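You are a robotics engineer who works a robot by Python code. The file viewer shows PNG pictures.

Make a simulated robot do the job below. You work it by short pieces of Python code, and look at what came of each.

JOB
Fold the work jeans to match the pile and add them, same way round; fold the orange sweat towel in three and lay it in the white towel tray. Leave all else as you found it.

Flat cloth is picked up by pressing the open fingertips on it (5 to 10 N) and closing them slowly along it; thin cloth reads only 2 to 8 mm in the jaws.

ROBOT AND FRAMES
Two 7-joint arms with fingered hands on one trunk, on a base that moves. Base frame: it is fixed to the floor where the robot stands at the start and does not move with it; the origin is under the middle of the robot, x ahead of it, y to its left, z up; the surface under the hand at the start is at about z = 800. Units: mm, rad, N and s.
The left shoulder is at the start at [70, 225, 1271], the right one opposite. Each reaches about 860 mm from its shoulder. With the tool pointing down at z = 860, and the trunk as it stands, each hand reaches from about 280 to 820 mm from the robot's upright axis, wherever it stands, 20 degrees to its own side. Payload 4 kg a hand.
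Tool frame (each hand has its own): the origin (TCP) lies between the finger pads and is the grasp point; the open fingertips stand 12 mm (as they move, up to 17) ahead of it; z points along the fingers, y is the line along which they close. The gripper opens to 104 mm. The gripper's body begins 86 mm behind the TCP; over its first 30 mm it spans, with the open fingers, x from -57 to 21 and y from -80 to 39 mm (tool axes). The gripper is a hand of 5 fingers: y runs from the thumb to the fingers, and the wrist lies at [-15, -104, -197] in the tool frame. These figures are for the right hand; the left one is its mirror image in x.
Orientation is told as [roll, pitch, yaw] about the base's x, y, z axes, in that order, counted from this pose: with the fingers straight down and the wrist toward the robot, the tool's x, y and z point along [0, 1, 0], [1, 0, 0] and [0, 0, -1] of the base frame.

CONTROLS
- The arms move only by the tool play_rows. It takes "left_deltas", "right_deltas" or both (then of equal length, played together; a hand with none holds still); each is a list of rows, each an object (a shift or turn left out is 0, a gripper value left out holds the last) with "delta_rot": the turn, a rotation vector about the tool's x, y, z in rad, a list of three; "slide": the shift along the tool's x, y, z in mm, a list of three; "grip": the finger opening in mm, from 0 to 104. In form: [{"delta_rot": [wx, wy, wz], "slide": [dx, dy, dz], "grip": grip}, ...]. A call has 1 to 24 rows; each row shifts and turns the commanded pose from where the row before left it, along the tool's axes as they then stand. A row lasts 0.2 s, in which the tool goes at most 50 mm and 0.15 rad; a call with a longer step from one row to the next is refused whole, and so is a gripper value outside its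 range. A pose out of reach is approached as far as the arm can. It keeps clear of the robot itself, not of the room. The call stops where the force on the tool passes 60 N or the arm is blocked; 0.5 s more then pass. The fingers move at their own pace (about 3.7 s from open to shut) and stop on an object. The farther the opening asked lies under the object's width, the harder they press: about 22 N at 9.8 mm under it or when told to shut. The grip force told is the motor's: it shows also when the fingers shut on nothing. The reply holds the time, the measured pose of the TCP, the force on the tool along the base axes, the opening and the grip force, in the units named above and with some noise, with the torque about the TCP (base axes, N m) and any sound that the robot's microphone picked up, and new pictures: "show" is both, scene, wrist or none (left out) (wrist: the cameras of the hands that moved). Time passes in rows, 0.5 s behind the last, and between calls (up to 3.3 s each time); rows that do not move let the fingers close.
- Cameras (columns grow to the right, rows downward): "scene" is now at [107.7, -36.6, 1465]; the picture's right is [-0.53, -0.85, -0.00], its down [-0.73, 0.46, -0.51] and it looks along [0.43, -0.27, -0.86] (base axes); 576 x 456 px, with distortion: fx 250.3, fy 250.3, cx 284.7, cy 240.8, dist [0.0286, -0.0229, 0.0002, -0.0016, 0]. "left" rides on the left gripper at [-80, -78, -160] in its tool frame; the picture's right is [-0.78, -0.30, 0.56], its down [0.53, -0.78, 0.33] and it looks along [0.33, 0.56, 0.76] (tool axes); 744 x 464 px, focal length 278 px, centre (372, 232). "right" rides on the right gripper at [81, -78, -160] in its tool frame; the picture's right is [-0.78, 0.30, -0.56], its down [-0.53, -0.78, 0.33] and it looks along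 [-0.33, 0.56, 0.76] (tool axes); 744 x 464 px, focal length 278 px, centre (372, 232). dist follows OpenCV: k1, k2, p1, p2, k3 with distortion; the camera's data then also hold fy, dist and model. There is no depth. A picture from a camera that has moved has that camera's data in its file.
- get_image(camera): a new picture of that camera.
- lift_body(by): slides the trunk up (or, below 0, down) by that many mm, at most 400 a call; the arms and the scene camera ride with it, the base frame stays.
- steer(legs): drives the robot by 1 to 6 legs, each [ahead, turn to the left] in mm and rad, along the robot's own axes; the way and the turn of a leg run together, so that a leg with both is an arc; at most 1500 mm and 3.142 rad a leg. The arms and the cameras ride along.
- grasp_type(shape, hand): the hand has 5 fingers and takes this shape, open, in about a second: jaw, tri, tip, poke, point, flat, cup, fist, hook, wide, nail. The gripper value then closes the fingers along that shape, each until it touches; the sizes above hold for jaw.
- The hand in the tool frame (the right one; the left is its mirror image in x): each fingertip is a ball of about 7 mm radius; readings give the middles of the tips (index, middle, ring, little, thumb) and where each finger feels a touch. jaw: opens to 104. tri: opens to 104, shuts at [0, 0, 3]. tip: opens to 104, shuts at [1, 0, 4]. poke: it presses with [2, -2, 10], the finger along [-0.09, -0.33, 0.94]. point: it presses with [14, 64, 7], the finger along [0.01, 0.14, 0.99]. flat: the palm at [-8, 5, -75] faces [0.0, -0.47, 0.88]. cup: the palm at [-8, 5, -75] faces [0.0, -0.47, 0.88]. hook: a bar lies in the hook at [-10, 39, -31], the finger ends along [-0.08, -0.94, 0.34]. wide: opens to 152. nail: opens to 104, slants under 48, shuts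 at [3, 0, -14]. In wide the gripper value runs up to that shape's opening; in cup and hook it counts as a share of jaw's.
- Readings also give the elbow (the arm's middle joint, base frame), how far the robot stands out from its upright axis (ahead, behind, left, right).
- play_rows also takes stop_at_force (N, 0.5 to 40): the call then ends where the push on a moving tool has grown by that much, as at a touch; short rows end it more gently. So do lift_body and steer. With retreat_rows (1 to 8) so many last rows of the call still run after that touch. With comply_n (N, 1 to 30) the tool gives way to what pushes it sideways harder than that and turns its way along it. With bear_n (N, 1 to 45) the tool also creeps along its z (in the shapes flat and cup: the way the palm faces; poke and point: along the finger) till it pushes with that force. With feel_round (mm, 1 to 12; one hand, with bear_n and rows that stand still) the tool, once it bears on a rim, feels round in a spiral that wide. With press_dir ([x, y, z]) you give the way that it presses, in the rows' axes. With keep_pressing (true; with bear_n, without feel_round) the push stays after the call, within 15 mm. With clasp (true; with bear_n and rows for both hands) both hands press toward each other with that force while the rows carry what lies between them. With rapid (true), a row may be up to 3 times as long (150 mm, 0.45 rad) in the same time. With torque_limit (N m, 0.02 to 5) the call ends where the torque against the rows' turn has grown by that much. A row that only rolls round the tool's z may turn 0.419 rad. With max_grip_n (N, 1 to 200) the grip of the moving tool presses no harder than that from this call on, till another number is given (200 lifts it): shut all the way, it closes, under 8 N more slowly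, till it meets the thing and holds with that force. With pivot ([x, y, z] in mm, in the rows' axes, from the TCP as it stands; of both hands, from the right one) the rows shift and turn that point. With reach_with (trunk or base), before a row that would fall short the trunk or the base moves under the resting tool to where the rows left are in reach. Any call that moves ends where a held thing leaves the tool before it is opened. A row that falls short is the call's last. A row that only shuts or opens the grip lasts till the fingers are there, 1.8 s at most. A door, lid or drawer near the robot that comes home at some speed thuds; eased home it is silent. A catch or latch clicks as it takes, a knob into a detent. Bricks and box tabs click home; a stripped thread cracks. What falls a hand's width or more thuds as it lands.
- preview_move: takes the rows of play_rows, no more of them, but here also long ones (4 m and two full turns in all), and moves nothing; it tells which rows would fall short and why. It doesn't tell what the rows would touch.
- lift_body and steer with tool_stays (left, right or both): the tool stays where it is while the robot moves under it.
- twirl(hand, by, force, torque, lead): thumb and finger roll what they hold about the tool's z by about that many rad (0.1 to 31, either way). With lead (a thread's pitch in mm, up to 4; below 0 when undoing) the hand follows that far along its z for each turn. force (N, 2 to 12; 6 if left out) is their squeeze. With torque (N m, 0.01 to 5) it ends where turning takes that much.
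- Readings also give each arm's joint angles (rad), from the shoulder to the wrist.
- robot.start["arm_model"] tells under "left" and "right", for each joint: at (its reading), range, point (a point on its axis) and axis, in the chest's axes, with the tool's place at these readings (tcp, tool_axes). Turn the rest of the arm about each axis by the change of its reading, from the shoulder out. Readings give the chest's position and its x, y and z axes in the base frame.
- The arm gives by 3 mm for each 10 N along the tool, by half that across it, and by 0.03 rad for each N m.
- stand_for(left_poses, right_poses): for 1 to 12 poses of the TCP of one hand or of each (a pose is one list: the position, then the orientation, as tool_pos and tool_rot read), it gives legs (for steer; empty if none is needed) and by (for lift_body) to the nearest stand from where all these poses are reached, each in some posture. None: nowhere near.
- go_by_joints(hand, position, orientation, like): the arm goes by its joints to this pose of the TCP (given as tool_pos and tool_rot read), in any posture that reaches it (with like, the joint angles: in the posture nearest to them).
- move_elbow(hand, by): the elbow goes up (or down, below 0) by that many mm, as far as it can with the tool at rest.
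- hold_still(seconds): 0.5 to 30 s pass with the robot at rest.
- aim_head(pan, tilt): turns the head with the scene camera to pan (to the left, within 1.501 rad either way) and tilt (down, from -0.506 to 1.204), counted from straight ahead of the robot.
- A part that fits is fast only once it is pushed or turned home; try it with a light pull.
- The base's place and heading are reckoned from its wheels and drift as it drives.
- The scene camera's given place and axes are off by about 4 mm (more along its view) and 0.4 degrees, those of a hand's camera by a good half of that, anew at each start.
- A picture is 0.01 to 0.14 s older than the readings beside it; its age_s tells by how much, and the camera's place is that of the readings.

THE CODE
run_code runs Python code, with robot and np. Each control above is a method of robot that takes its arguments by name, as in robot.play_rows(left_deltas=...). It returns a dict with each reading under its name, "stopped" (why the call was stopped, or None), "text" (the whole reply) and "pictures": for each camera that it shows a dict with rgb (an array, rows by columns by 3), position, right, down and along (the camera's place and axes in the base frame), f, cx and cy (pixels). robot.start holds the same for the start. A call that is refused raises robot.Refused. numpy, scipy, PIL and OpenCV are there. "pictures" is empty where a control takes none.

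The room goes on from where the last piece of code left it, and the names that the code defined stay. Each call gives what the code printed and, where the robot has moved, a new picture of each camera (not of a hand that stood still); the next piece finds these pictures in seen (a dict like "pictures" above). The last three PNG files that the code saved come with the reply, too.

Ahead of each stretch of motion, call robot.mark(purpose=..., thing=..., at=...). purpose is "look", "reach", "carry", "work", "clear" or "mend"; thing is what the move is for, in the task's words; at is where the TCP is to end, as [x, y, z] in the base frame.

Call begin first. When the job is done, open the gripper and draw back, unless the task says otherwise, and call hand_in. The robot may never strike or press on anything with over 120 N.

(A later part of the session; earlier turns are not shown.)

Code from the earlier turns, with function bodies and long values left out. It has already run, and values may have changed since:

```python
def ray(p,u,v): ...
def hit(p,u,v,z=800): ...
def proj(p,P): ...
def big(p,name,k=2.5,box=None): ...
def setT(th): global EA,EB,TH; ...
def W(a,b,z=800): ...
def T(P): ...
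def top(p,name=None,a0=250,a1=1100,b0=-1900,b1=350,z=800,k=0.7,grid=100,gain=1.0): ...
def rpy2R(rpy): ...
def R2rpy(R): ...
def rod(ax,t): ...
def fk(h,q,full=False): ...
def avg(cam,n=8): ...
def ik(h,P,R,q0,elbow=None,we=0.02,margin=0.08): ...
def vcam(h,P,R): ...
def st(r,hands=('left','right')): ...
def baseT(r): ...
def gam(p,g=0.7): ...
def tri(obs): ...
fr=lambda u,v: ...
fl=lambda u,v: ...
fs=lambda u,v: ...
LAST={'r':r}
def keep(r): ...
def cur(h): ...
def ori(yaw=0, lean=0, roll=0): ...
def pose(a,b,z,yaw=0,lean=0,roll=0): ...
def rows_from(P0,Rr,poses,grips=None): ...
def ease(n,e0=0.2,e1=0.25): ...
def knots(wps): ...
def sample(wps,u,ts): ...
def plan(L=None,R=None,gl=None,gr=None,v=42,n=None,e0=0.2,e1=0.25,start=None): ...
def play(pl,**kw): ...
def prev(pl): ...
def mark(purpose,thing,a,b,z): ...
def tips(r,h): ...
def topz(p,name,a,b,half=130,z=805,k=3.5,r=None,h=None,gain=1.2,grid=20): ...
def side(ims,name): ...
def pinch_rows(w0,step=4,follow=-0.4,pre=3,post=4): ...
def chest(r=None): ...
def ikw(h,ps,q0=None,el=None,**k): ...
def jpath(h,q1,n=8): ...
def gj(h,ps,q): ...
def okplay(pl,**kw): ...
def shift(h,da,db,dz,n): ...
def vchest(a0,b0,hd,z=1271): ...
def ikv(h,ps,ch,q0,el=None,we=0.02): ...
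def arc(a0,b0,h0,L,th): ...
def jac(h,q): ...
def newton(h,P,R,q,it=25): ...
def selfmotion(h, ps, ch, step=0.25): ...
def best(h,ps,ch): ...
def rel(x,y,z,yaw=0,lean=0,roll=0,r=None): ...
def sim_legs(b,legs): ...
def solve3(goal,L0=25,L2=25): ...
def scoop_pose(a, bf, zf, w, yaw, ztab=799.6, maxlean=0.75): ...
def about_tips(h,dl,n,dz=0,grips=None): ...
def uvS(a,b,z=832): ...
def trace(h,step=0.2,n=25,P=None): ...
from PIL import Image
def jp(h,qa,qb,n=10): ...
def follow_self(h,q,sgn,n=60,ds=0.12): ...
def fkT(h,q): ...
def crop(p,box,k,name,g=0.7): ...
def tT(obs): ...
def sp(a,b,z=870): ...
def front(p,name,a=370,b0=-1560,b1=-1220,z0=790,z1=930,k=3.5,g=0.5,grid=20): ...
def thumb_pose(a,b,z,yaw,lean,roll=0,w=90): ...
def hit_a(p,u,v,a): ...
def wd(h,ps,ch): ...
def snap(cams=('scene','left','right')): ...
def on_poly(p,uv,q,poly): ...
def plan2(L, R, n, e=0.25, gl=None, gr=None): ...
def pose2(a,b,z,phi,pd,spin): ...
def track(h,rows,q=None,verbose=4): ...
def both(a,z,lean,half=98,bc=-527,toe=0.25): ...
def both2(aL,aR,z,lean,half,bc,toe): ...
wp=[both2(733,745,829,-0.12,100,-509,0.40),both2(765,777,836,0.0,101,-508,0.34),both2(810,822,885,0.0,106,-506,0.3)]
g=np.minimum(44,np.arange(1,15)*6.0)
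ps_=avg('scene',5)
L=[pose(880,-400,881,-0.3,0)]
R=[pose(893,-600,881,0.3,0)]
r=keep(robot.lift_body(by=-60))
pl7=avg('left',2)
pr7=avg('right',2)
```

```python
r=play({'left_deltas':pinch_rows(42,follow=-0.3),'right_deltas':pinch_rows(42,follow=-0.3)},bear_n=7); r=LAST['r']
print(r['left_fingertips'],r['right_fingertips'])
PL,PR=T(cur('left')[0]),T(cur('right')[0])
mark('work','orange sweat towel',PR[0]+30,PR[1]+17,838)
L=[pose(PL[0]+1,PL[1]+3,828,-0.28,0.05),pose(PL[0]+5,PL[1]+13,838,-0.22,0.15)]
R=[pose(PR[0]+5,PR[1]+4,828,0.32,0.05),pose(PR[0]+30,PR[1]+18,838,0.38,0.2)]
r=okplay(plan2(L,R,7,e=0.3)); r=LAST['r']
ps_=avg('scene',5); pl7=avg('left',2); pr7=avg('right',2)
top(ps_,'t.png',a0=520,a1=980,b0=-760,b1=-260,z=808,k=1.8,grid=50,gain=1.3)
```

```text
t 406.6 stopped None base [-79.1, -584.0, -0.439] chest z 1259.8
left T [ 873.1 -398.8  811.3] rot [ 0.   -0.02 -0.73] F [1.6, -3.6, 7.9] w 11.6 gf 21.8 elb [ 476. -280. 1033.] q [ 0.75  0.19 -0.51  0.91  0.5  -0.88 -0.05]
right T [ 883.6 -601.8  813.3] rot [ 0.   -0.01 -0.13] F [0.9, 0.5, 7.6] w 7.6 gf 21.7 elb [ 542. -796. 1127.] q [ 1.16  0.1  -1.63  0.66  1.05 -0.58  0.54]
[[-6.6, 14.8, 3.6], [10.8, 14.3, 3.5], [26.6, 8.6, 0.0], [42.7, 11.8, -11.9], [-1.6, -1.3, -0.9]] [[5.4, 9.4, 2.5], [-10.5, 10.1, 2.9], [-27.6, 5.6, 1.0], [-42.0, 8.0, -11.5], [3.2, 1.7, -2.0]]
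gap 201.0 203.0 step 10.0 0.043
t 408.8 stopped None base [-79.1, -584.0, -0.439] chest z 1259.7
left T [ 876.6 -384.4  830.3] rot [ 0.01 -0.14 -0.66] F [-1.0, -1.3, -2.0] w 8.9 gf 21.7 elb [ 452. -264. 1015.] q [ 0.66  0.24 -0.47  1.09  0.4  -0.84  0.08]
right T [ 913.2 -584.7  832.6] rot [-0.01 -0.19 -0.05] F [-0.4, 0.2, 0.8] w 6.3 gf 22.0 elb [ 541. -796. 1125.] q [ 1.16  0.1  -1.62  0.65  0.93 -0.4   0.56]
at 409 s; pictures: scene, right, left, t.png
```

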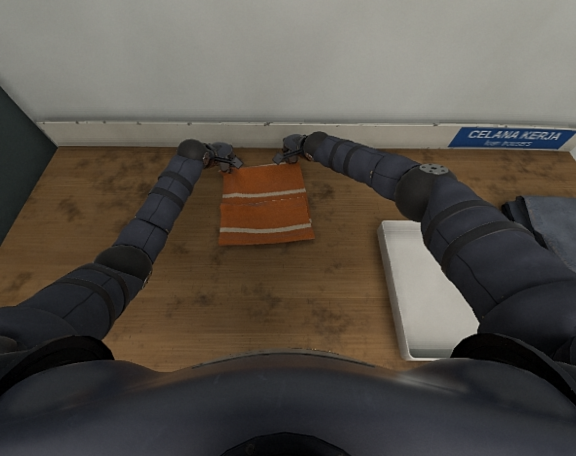

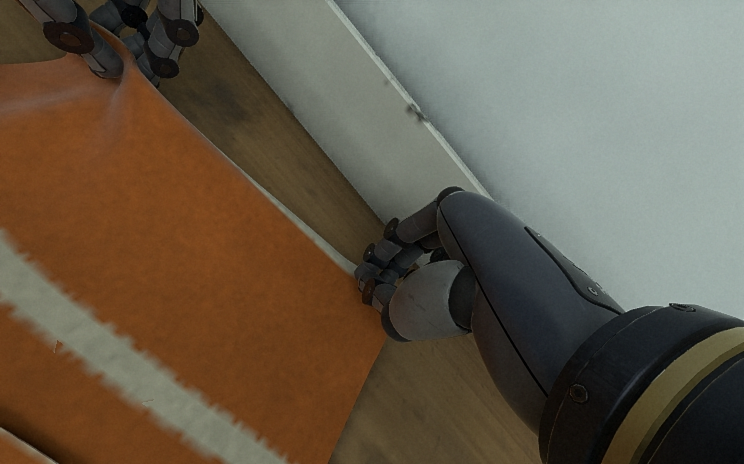

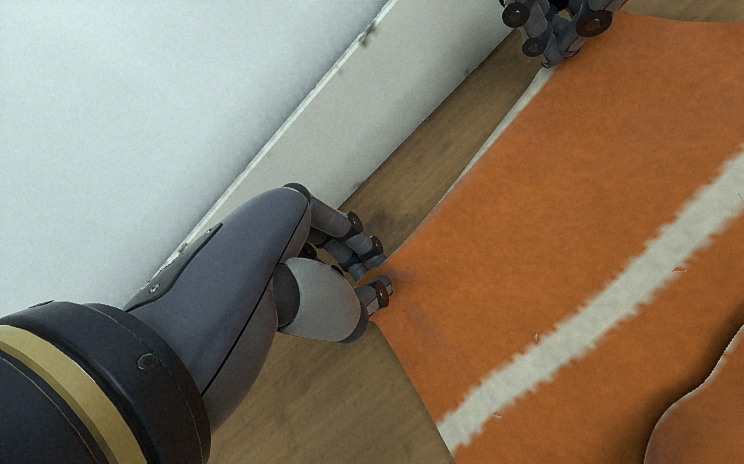

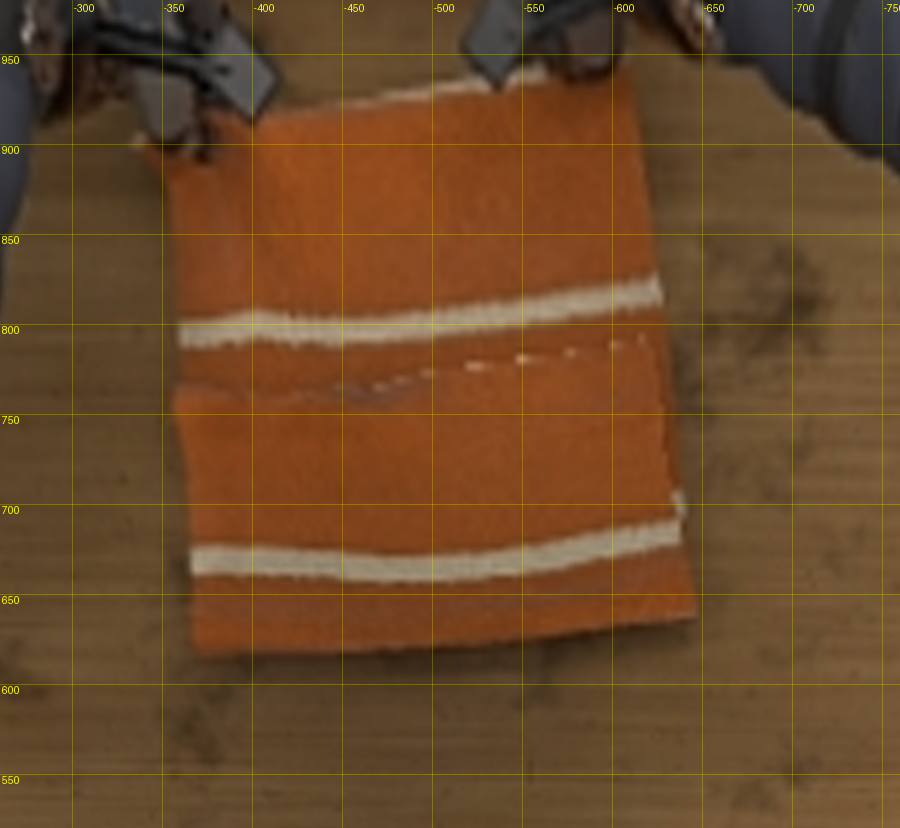

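```python
pl7=avg('left',6); pr7=avg('right',6)
def cropI(p,box,k,g=0.6):
    im=(255*(np.clip(p['rgb'],0,255)/255.)**g).astype(np.uint8)
    I=Image.fromarray(im).crop(box); return I.resize((int(I.width*k),int(I.height*k)),Image.BICUBIC)
def grid2(ims,name):
    w=max(i.width for i in ims); h=max(i.height for i in ims)
    G=Image.new('RGB',(2*w,((len(ims)+1)//2)*h))
    for k,i in enumerate(ims): G.paste(i,((k%2)*w,(k//2)*h))
    G.save(name)
grid2([cropI(pr7,(20,0,200,130),3.4),cropI(pl7,(490,0,670,130),3.4),cropI(pl7,(290,220,470,350),3.4),cropI(pr7,(280,220,460,350),3.4)],'g.png')
print(LAST['r']['left_fingertips'],LAST['r']['right_fingertips'])
```

```text
[[-7.1, 13.8, 4.5], [11.1, 12.3, 4.6], [26.3, 7.4, 0.8], [42.9, 8.8, -11.9], [-2.6, -1.2, -0.5]] [[5.7, 8.9, 2.7], [-10.9, 8.1, 2.7], [-27.2, 5.0, 0.5], [-42.1, 6.9, -12.2], [2.4, 3.1, -2.1]]
at 409 s; pictures: g.png
```

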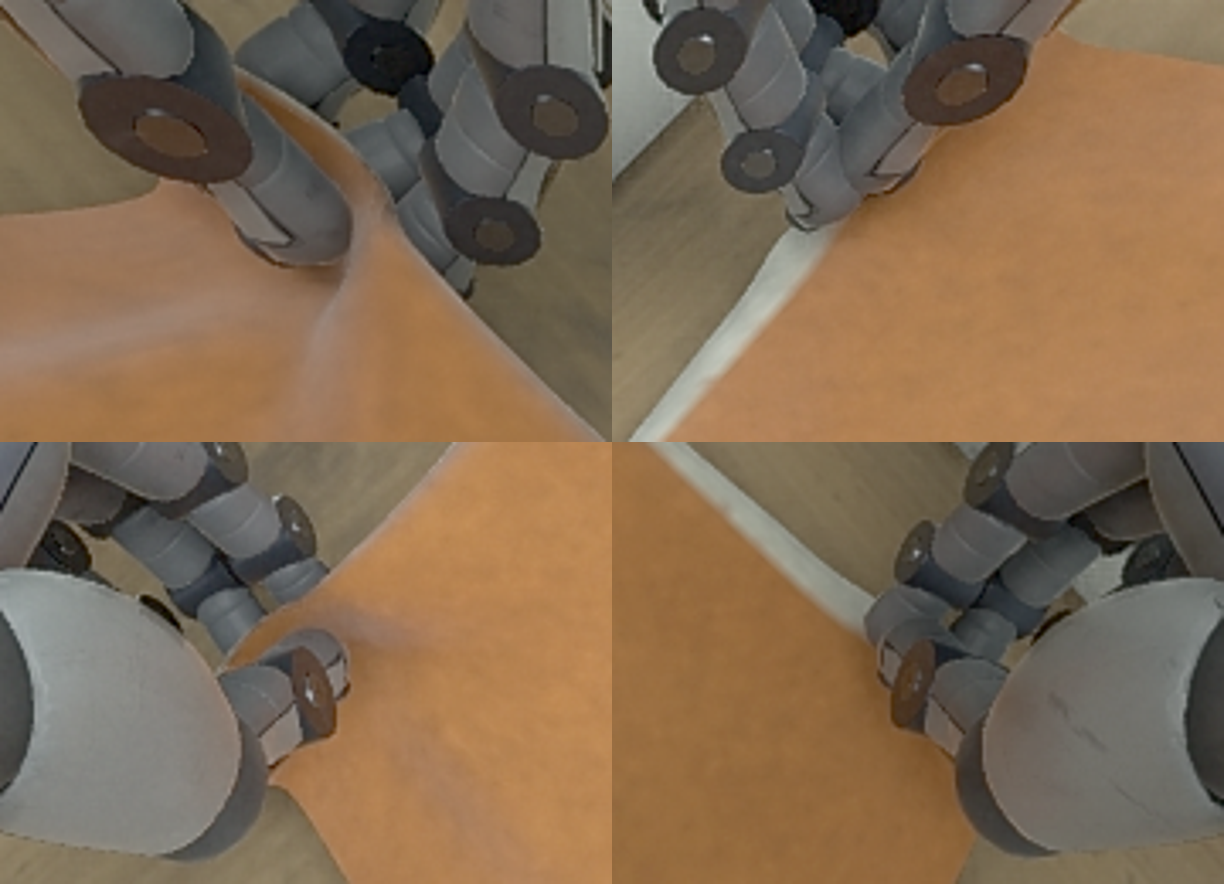

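```python
print(tT([(pr7,355,272),(pl7,545,67)]))
polyL=np.array([(545,67),(522,93),(497,128),(470,160),(440,200)],float)
for uv in [(340,254),(310,230),(280,203),(250,177)]: print(uv,on_poly(pr7,uv,pl7,polyL))
top(pr7,'t.png',a0=820,a1=980,b0=-680,b1=-460,z=805,k=4,grid=20,gain=1.5)
top(pl7,'t2.png',a0=820,a1=980,b0=-680,b1=-460,z=805,k=4,grid=20,gain=1.1)
```

```text
(array([ 929., -576.,  815.]), [1.8, 1.9])
(340, 254) (0.1, array([ 956.53, -559.86,  783.51]))
(310, 230) (0.0, array([1029.07, -514.91,  690.03]))
(280, 203) (0.0, array([ 947.67, -490.34,  777.28]))
(250, 177) (0.0, array([ 915.26, -472.98,  809.86]))
at 409 s; pictures: t.png, t2.png
```

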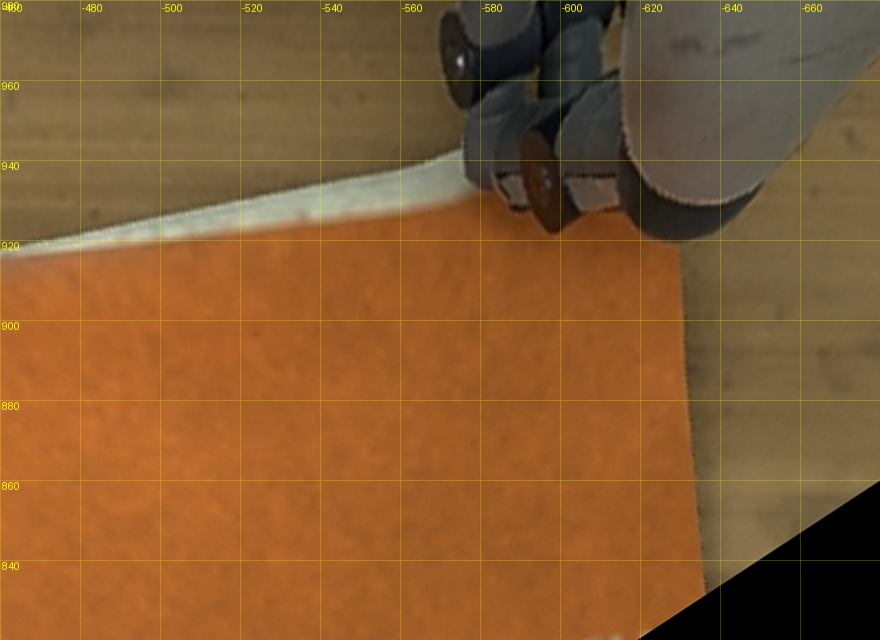

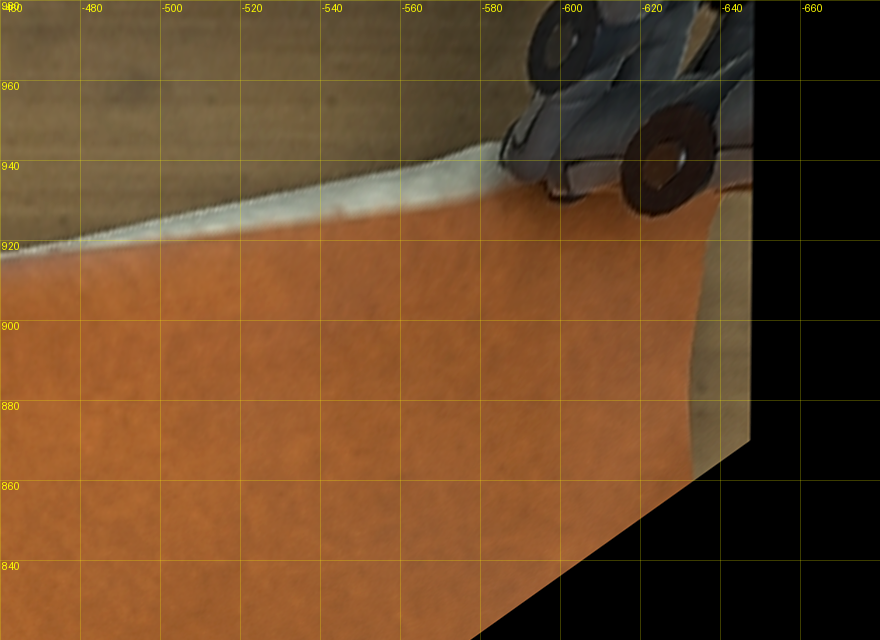

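```python
mark('work','orange sweat towel',680,-513,885)
L=[pose(845,-391,893,-0.2,0.35),pose(767,-401,922,-0.17,0.6),pose(672,-412,885,-0.15,0.85)]
R=[pose(876,-591,895,0.36,0.38),pose(795,-601,925,0.33,0.6),pose(694,-612,885,0.31,0.85)]
r=okplay(plan2(L,R,15,e=0.2)); r=LAST['r']
ps_=avg('scene',5); pl7=avg('left',4); pr7=avg('right',4)
top(ps_,'t.png',a0=520,a1=900,b0=-760,b1=-260,z=812,k=1.8,grid=50,gain=1.3)
```

```text
gap 201.0 204.0 step 23.5 0.065
t 413.0 stopped None base [-79.1, -584.0, -0.439] chest z 1260.3
left T [ 672.4 -412.8  886.1] rot [-0.   -0.84 -0.58] F [-0.1, -1.3, -1.1] w 5.9 gf 21.4 elb [ 155. -305.  942.] q [-0.32  0.1  -0.17  1.96 -0.32 -0.14  0.36]
right T [ 694.  -611.5  885.8] rot [ 0.01 -0.84 -0.13] F [-1.1, 1.1, 0.7] w 0.7 gf 21.9 elb [ 356. -963. 1009.] q [ 0.41  0.63 -1.25  1.84 -1.03 -0.83  1.74]
at 413 s; pictures: scene, right, left, t.png
```

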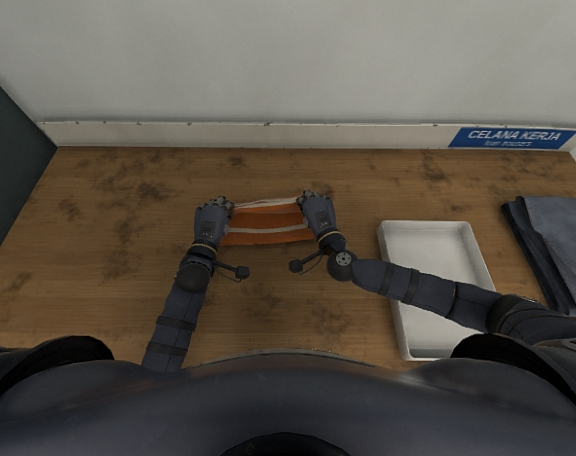

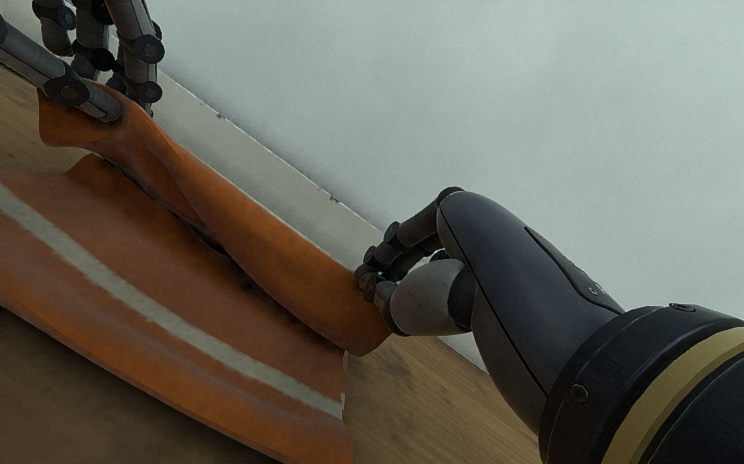

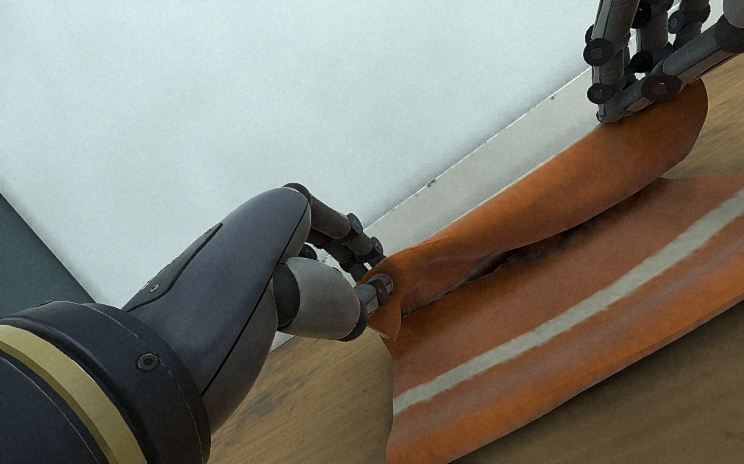

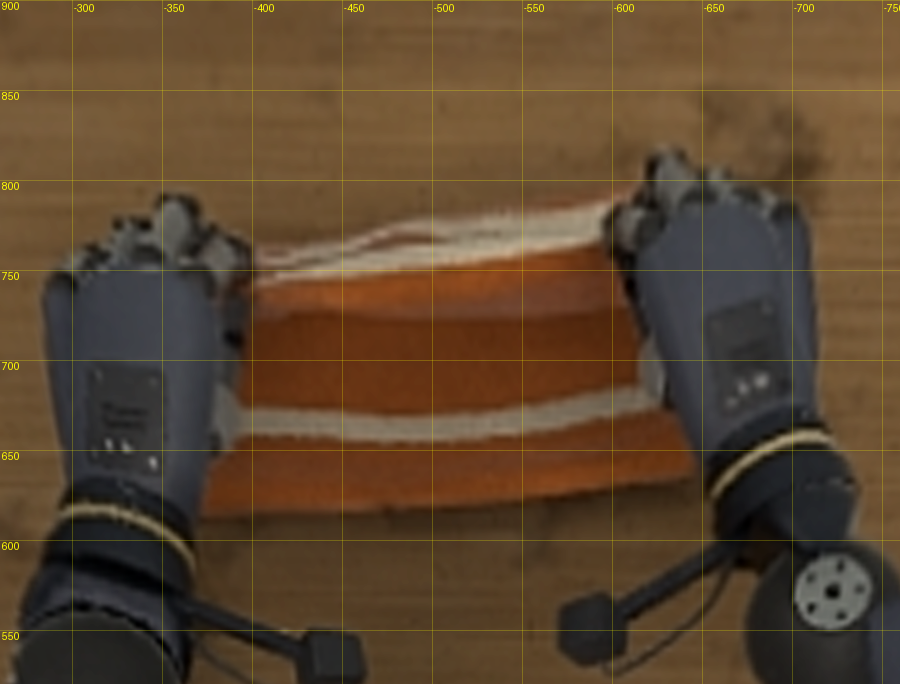

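```python
mark('work','orange sweat towel',636,-516,845)
L=[pose(640,-415,862,-0.15,0.9),pose(626,-416,844,-0.15,0.9)]
R=[pose(659,-615,862,0.31,0.9),pose(643,-616,845,0.31,0.9)]
r=okplay(plan2(L,R,7,e=0.3)); r=LAST['r']
ps_=avg('scene',5); pl7=avg('left',4); pr7=avg('right',4)
top(ps_,'t.png',a0=520,a1=900,b0=-760,b1=-260,z=815,k=1.8,grid=50,gain=1.3)
```

```text
gap 200.0 201.0 step 12.9 0.017
t 414.9 stopped None base [-79.1, -584.0, -0.439] chest z 1260.0
left T [ 626.5 -416.1  844. ] rot [ 0.   -0.9  -0.58] F [0.1, -0.9, -1.4] w 5.9 gf 21.9 elb [ 111. -336.  956.] q [-0.46 -0.   -0.1   1.87 -0.36  0.15  0.31]
right T [ 643.1 -616.2  844.9] rot [-0.   -0.9  -0.13] F [-2.6, 1.9, 2.4] w 0.7 gf 22.0 elb [ 322. -963.  995.] q [ 0.28  0.63 -1.31  1.78 -1.33 -0.92  1.94]
at 415 s; pictures: scene, right, left, t.png
```

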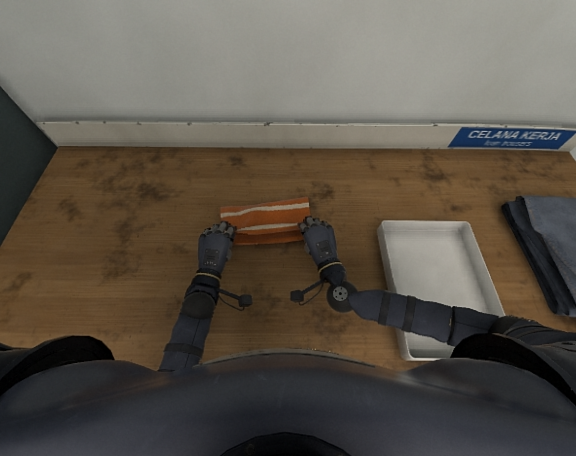

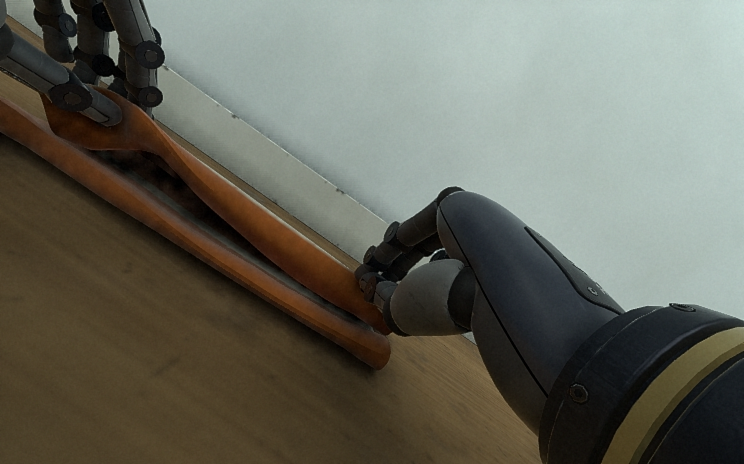

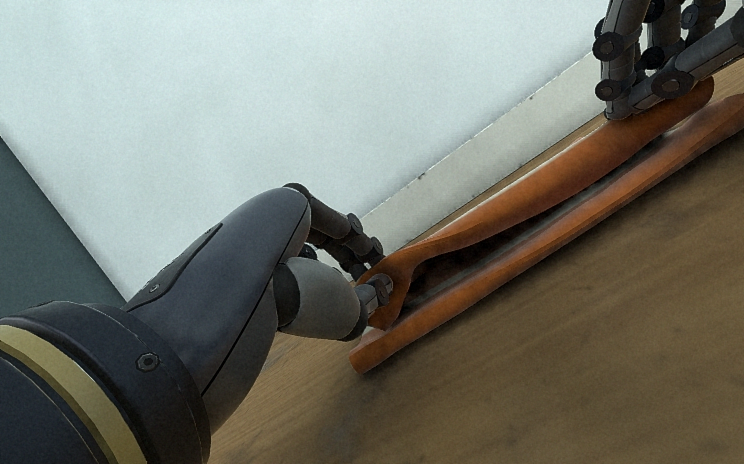

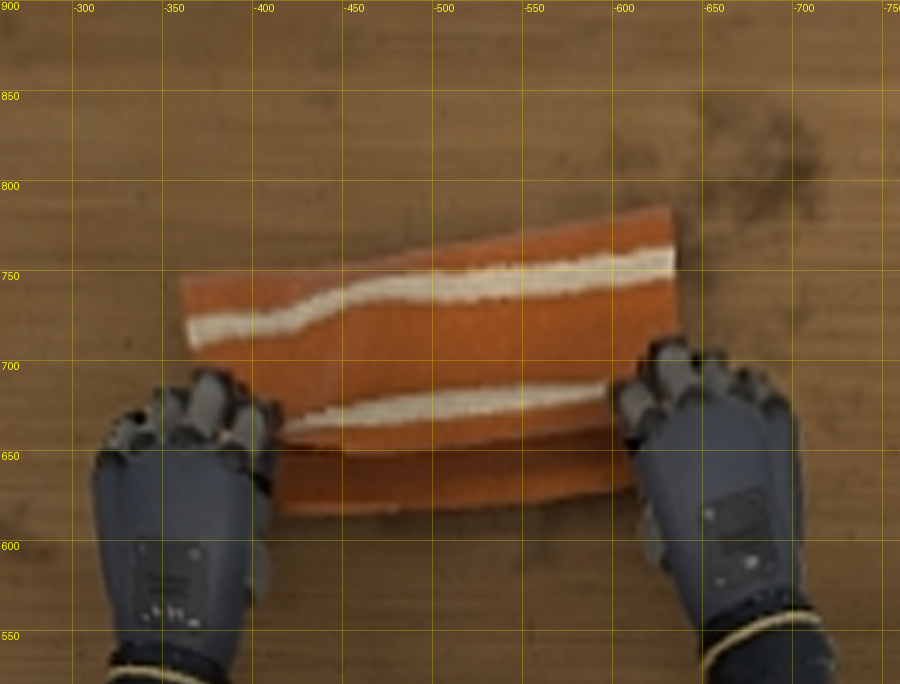

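```python
mark('clear','orange sweat towel',585,-518,868)
L=[pose(628,-416,857,-0.15,0.85)]; R=[pose(644,-616,858,0.31,0.85)]
g=np.minimum(36,np.arange(1,8)*6.0)
r=okplay(plan2(L,R,7,e=0.1,gl=g+4,gr=g))
L=[pose(603,-417,866,-0.17,0.6),pose(575,-418,866,-0.2,0.4)]; R=[pose(622,-617,866,0.33,0.6),pose(597,-619,866,0.36,0.4)]
r=okplay(plan2(L,R,8,e=0.3,gl=64,gr=64)); r=LAST['r']
ps_=avg('scene',5); pl7=avg('left',4); pr7=avg('right',4)
top(ps_,'t.png',a0=520,a1=900,b0=-760,b1=-260,z=818,k=1.8,grid=50,gain=1.3)
```

```text
gap 201.0 201.0 step 2.1 0.009
t 416.7 stopped None base [-79.1, -584.0, -0.439] chest z 1259.9
left T [ 627.5 -415.7  856.8] rot [-0.01 -0.85 -0.58] F [0.7, 0.8, -3.2] w 38.0 gf 0.0 elb [ 111. -324.  956.] q [-0.46  0.04 -0.13  1.94 -0.35  0.03  0.33]
right T [ 644.6 -616.1  857.7] rot [-0.   -0.85 -0.12] F [-1.9, 0.2, 1.1] w 35.6 gf 0.0 elb [ 325. -970. 1000.] q [ 0.3   0.65 -1.29  1.86 -1.2  -0.89  1.82]
gap 201.0 202.0 step 10.4 0.078
t 419.0 stopped None base [-79.1, -584.0, -0.439] chest z 1260.5
left T [ 574.6 -418.   866.1] rot [ 0.   -0.4  -0.64] F [0.3, 0.3, -1.9] w 64.7 gf 0.1 elb [ 128. -242.  964.] q [-0.42  0.3  -0.3   2.28 -0.16 -0.77  0.33]
right T [ 596.5 -618.9  866.2] rot [ 0.   -0.4  -0.07] F [-1.0, -0.5, 1.4] w 63.7 gf 0.1 elb [ 357. -993. 1033.] q [ 0.46  0.74 -1.34  2.17 -0.37 -1.04  1.28]
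at 419 s; pictures: scene, right, left, t.png
```

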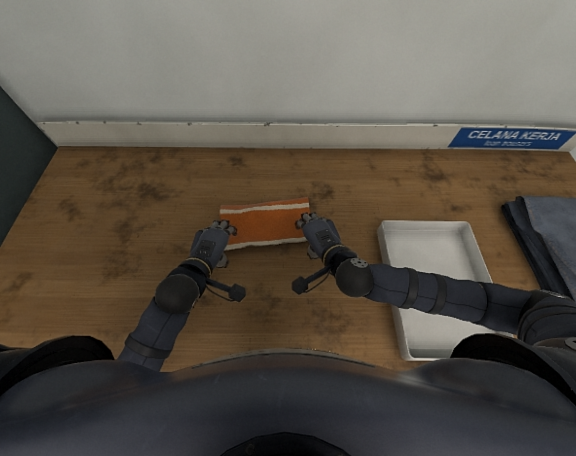

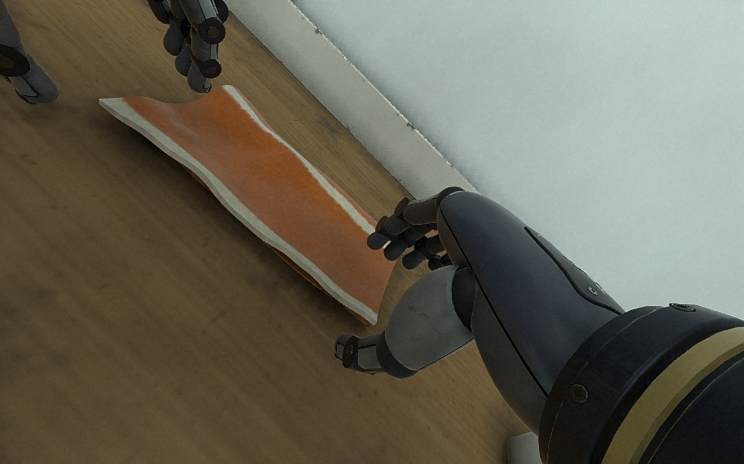

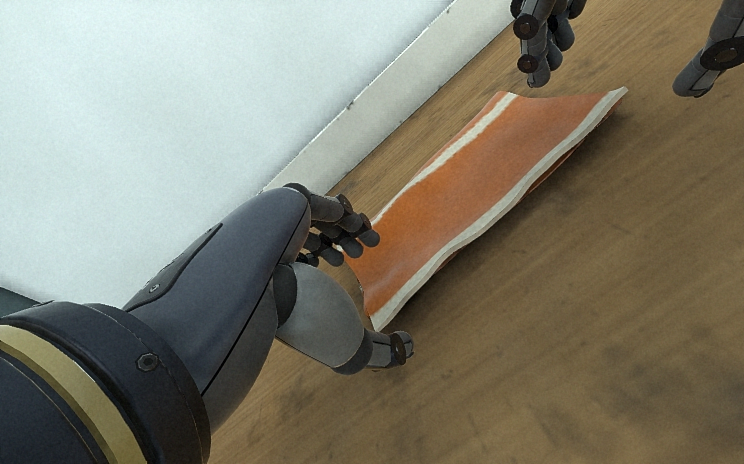

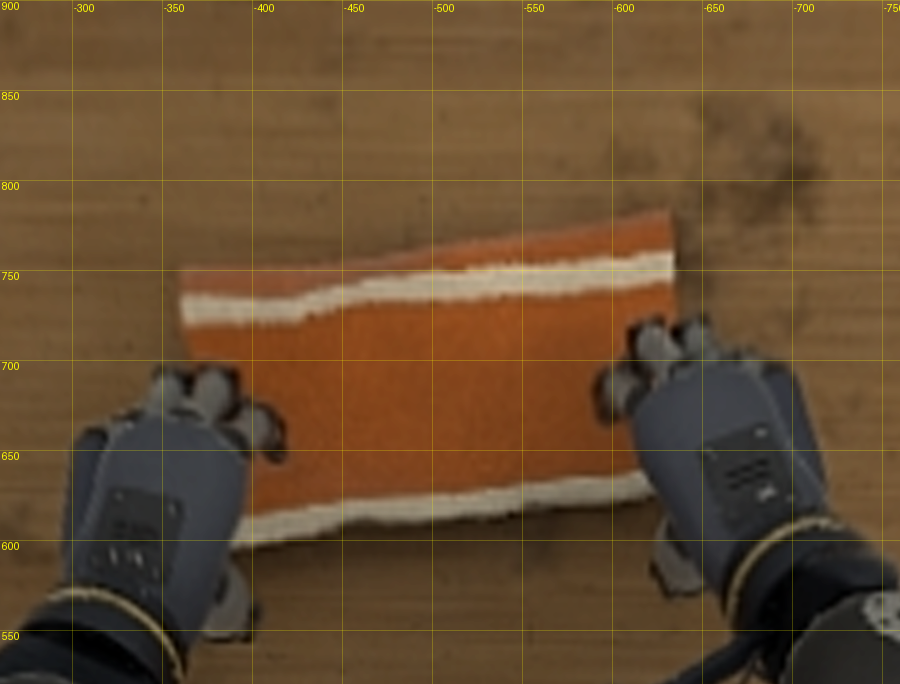

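```python
print('E2 left',tT([(pr7,99,101),(pl7,376,330)]),'E2 right',tT([(pr7,376,322),(pl7,626,88)]))
crop(pr7,(80,70,420,340),3.4,'r.png',0.55); crop(pl7,(330,70,650,350),3.4,'l.png',0.6)
top(pr7,'t.png',a0=560,a1=800,b0=-700,b1=-330,z=812,k=2.8,grid=20,gain=1.7)
```

```text
E2 left (array([ 598., -376.,  808.]), [0.3, 0.3]) E2 right (array([ 626., -655.,  820.]), [0.6, 0.7])
at 419 s; pictures: r.png, l.png, t.png
```

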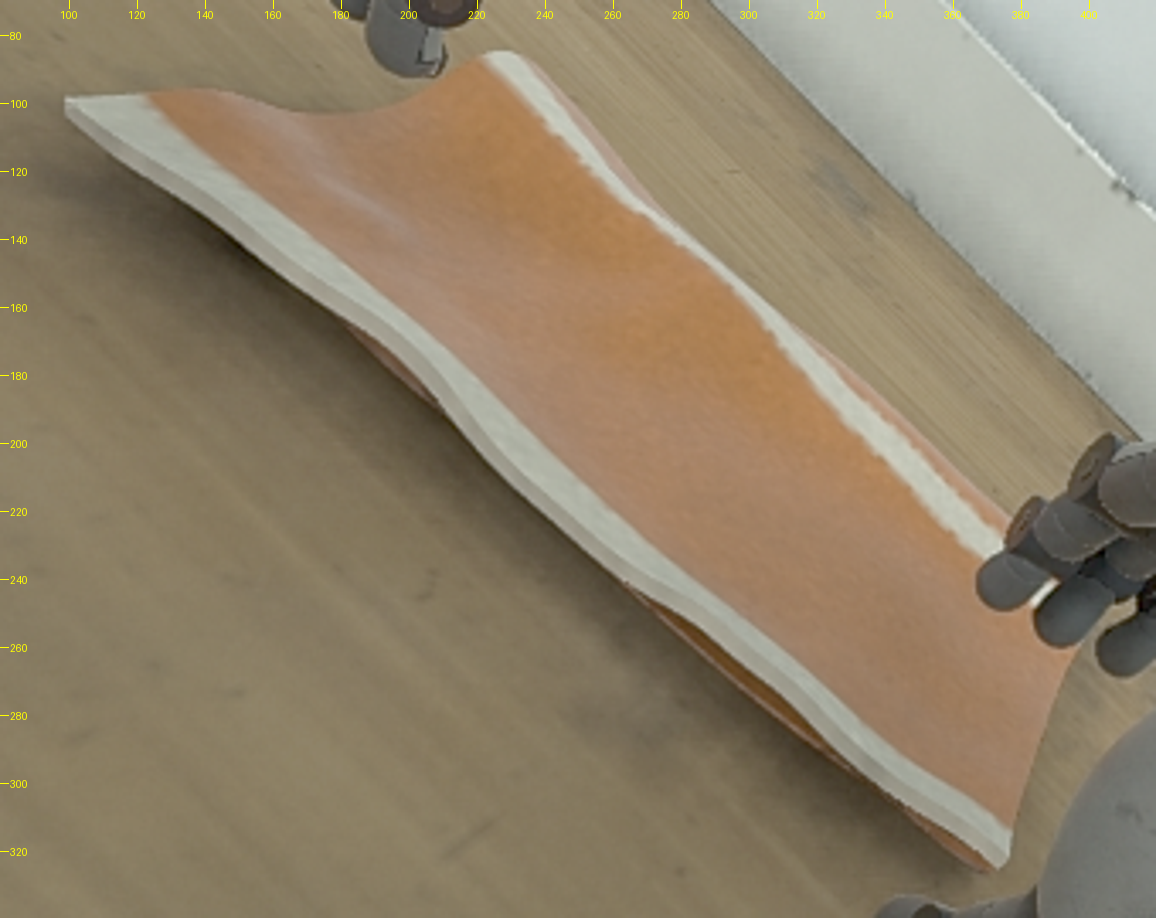

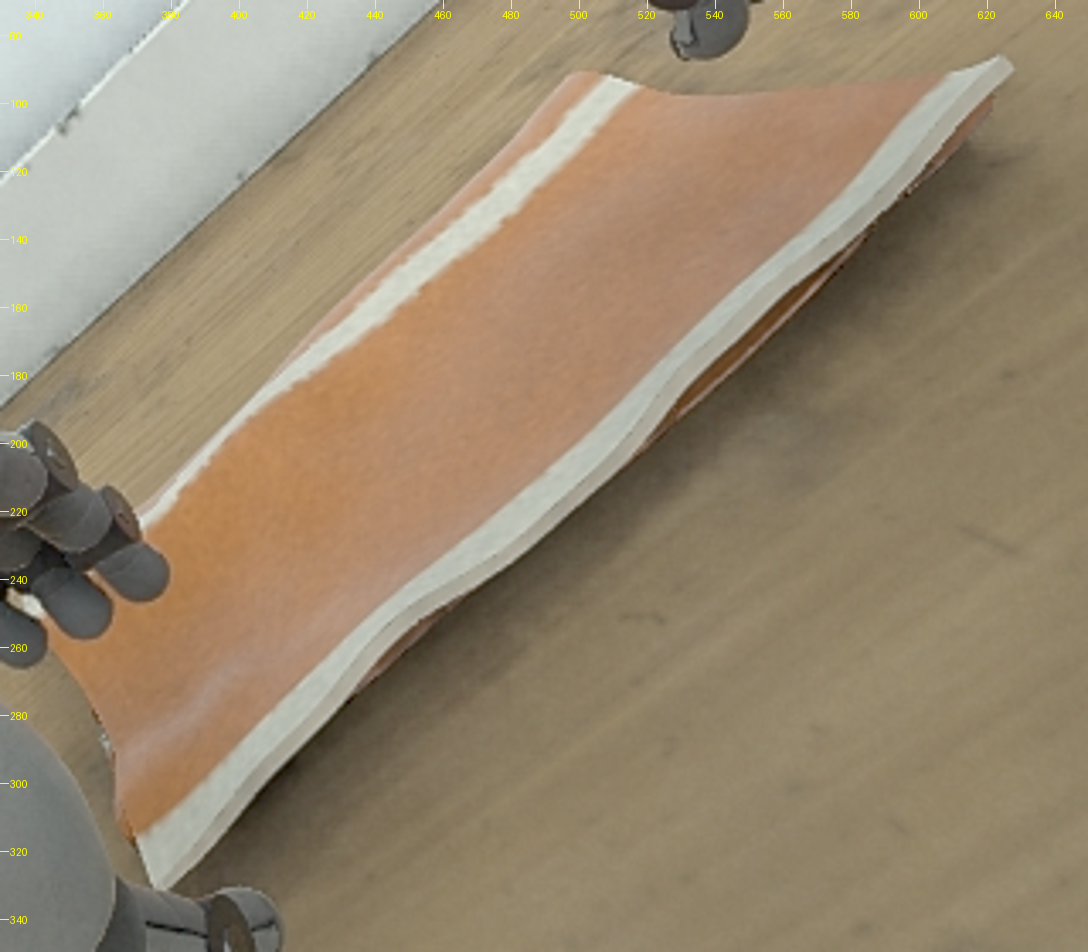

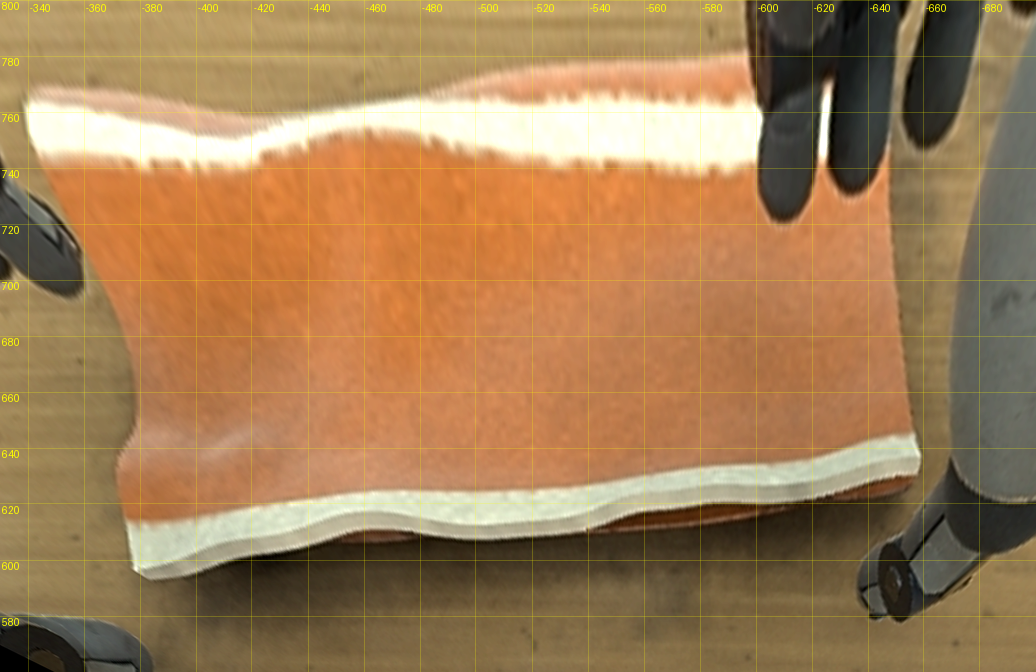

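```python
def grab_poses(a0,b0,yaw,zt=807.2):
    out=[]
    for s in (0,0.33,0.66,1.0):
        w=44-36*s; d=w+16; lean=min(0.5,np.arcsin(11.5/d))
        out.append(thumb_pose(a0+30*s*np.cos(yaw),b0+30*s*np.sin(yaw),zt,yaw,lean,w=w))
    return out
GL=grab_poses(587,-410,-0.2); GR=grab_poses(604,-624,0.36)
mark('reach','orange sweat towel',*T((GL[-1][0]+GR[-1][0])/2))
up=lambda ps,dz:(ps[0]+[0,0,dz],ps[1])
r=okplay(plan2([up(GL[0],25),up(GL[0],4)],[up(GR[0],25),up(GR[0],4)],8,e=0.35,gl=44,gr=44))
pl=plan2([up(g_,4) for g_ in GL[1:]],[up(g_,4) for g_ in GR[1:]],9,e=0.01,gl=44-4*np.arange(1,10),gr=44-4*np.arange(1,10))
for h in pl: pl[h]=[{'grip':44.0}]*3+pl[h]+[{'grip':4.0},{'grip':0.0},{'grip':0.0},{'grip':0.0},{'grip':0.0}]
r=play(pl,bear_n=6); r=LAST['r']; print(r['left_fingertips'],r['right_fingertips'])
pl7=avg('left',4); pr7=avg('right',4)
grid2([cropI(pr7,(20,0,200,130),3.4),cropI(pl7,(490,0,670,130),3.4),cropI(pl7,(290,220,470,350),3.4),cropI(pr7,(280,220,460,350),3.4)],'g.png')
```

```text
gap 198.0 202.0 step 13.0 0.051
t 421.0 stopped None base [-79.1, -584.0, -0.439] chest z 1260.4
left T [ 616.2 -415.8  819.9] rot [ 0.   -0.2  -0.63] F [1.0, -1.4, 0.3] w 43.9 gf 0.0 elb [ 202. -245.  944.] q [-0.18  0.29 -0.34  2.07 -0.01 -0.98  0.29]
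right T [ 631.9 -613.6  819.8] rot [-0.   -0.19 -0.07] F [0.0, -0.1, 2.0] w 43.6 gf 0.1 elb [ 399. -966. 1035.] q [ 0.6   0.64 -1.35  1.95 -0.02 -1.03  1.14]
gap 193.0 197.0 step 2.4 0.035
t 425.0 stopped None base [-79.1, -584.0, -0.439] chest z 1260.5
left T [ 627.9 -419.1  812.7] rot [ 0.   -0.51 -0.64] F [-0.2, -1.7, 6.2] w 10.6 gf 22.2 elb [ 156. -264.  949.] q [-0.33  0.23 -0.28  1.97 -0.19 -0.46  0.34]
right T [ 642.1 -609.5  814.5] rot [ 0.   -0.5  -0.07] F [-1.4, 1.2, 5.9] w 8.9 gf 21.9 elb [ 349. -965. 1006.] q [ 0.39  0.64 -1.27  1.88 -0.59 -0.81  1.41]
[[-6.1, 13.5, 3.3], [11.2, 13.7, 4.6], [28.1, 10.0, 1.3], [42.6, 8.0, -11.9], [-2.9, -4.6, 0.0]] [[4.8, 13.8, 4.6], [-11.1, 11.3, 4.4], [-27.6, 7.4, 1.1], [-42.7, 7.9, -12.6], [2.2, -4.6, 0.1]]
at 425 s; pictures: scene, right, left, g.png
```

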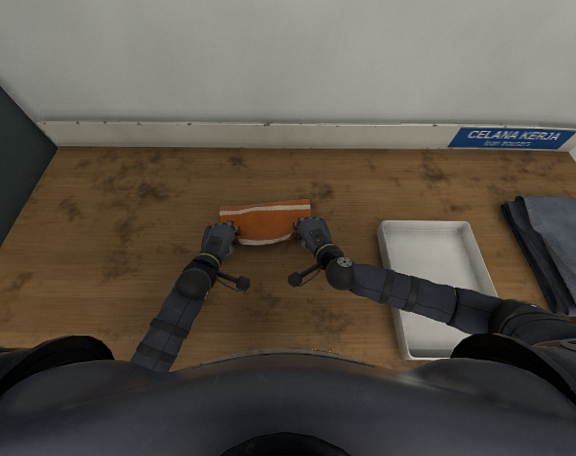

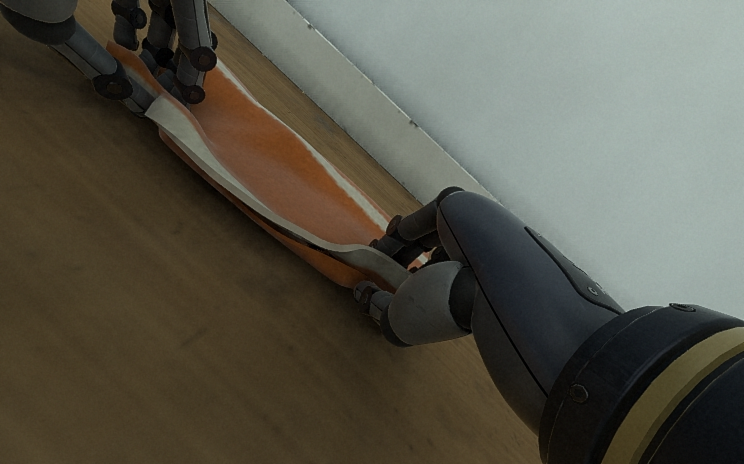

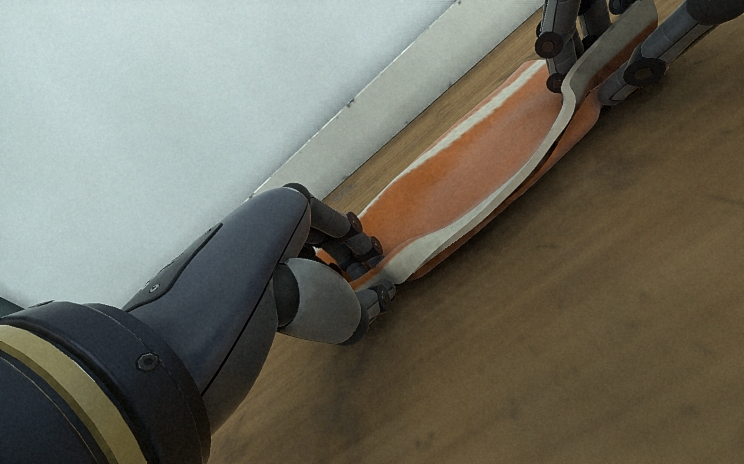

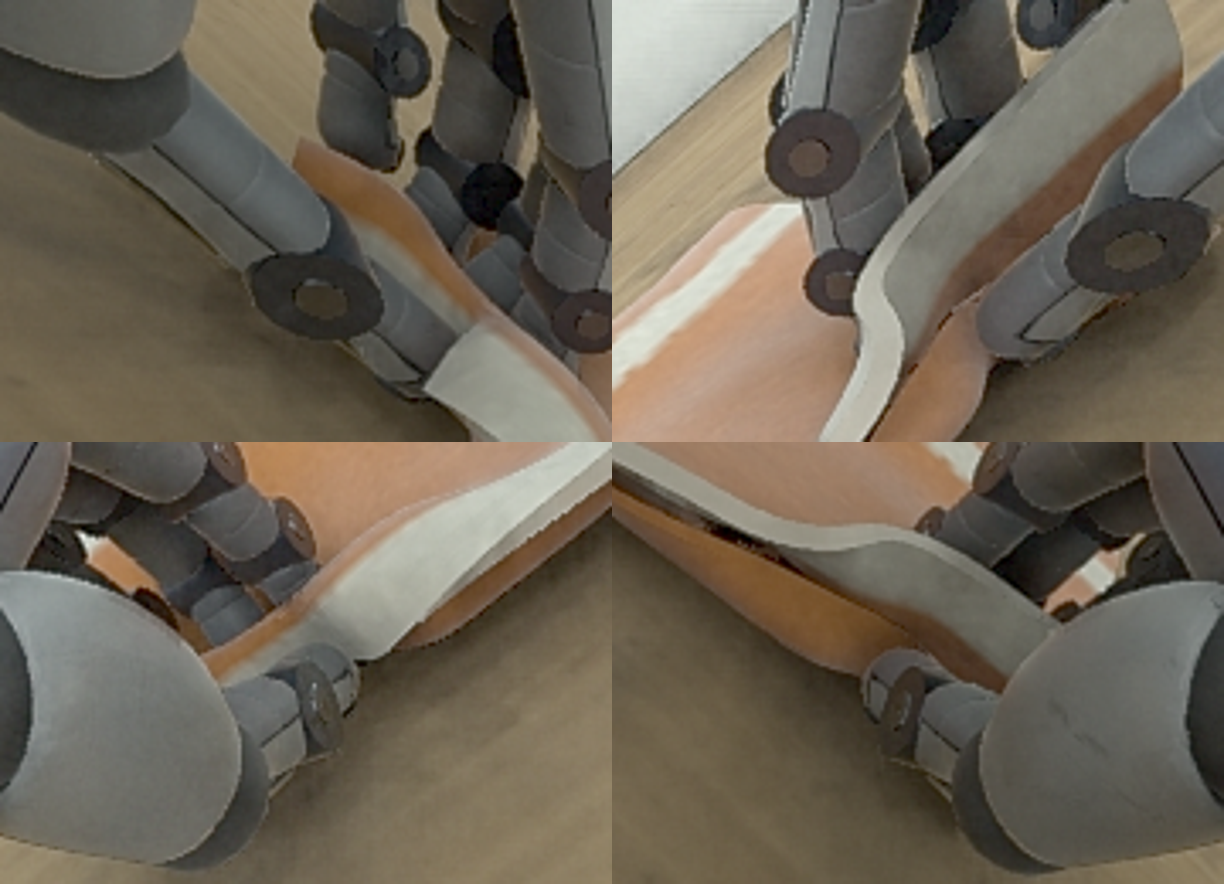

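```python
mark('carry','orange sweat towel',642,-514,865)
L=[pose(634,-417,865,-0.2,0.6)]; R=[pose(648,-612,865,0.36,0.6)]
r=okplay(plan2(L,R,6,e=0.4)); r=LAST['r']
pl7=avg('left',4); pr7=avg('right',4)
crop(pr7,(30,0,460,380),2.7,'r.png',0.55); crop(pl7,(300,0,700,380),2.7,'l.png',0.6)
```

```text
gap 191.0 196.0 step 13.3 0.024
t 426.7 stopped None base [-79.1, -584.0, -0.439] chest z 1260.4
left T [ 636.5 -416.2  860.5] rot [-0.   -0.58 -0.63] F [0.4, -1.6, -2.1] w 9.6 gf 21.8 elb [ 155. -259.  950.] q [-0.33  0.25 -0.26  2.08 -0.18 -0.48  0.34]
right T [ 649.5 -612.1  861.8] rot [ 0.   -0.59 -0.07] F [-1.3, -0.1, -0.1] w 6.6 gf 22.3 elb [ 345. -975. 1013.] q [ 0.38  0.68 -1.23  1.99 -0.63 -0.84  1.4 ]
at 427 s; pictures: scene, right, left, r.png, l.png
```

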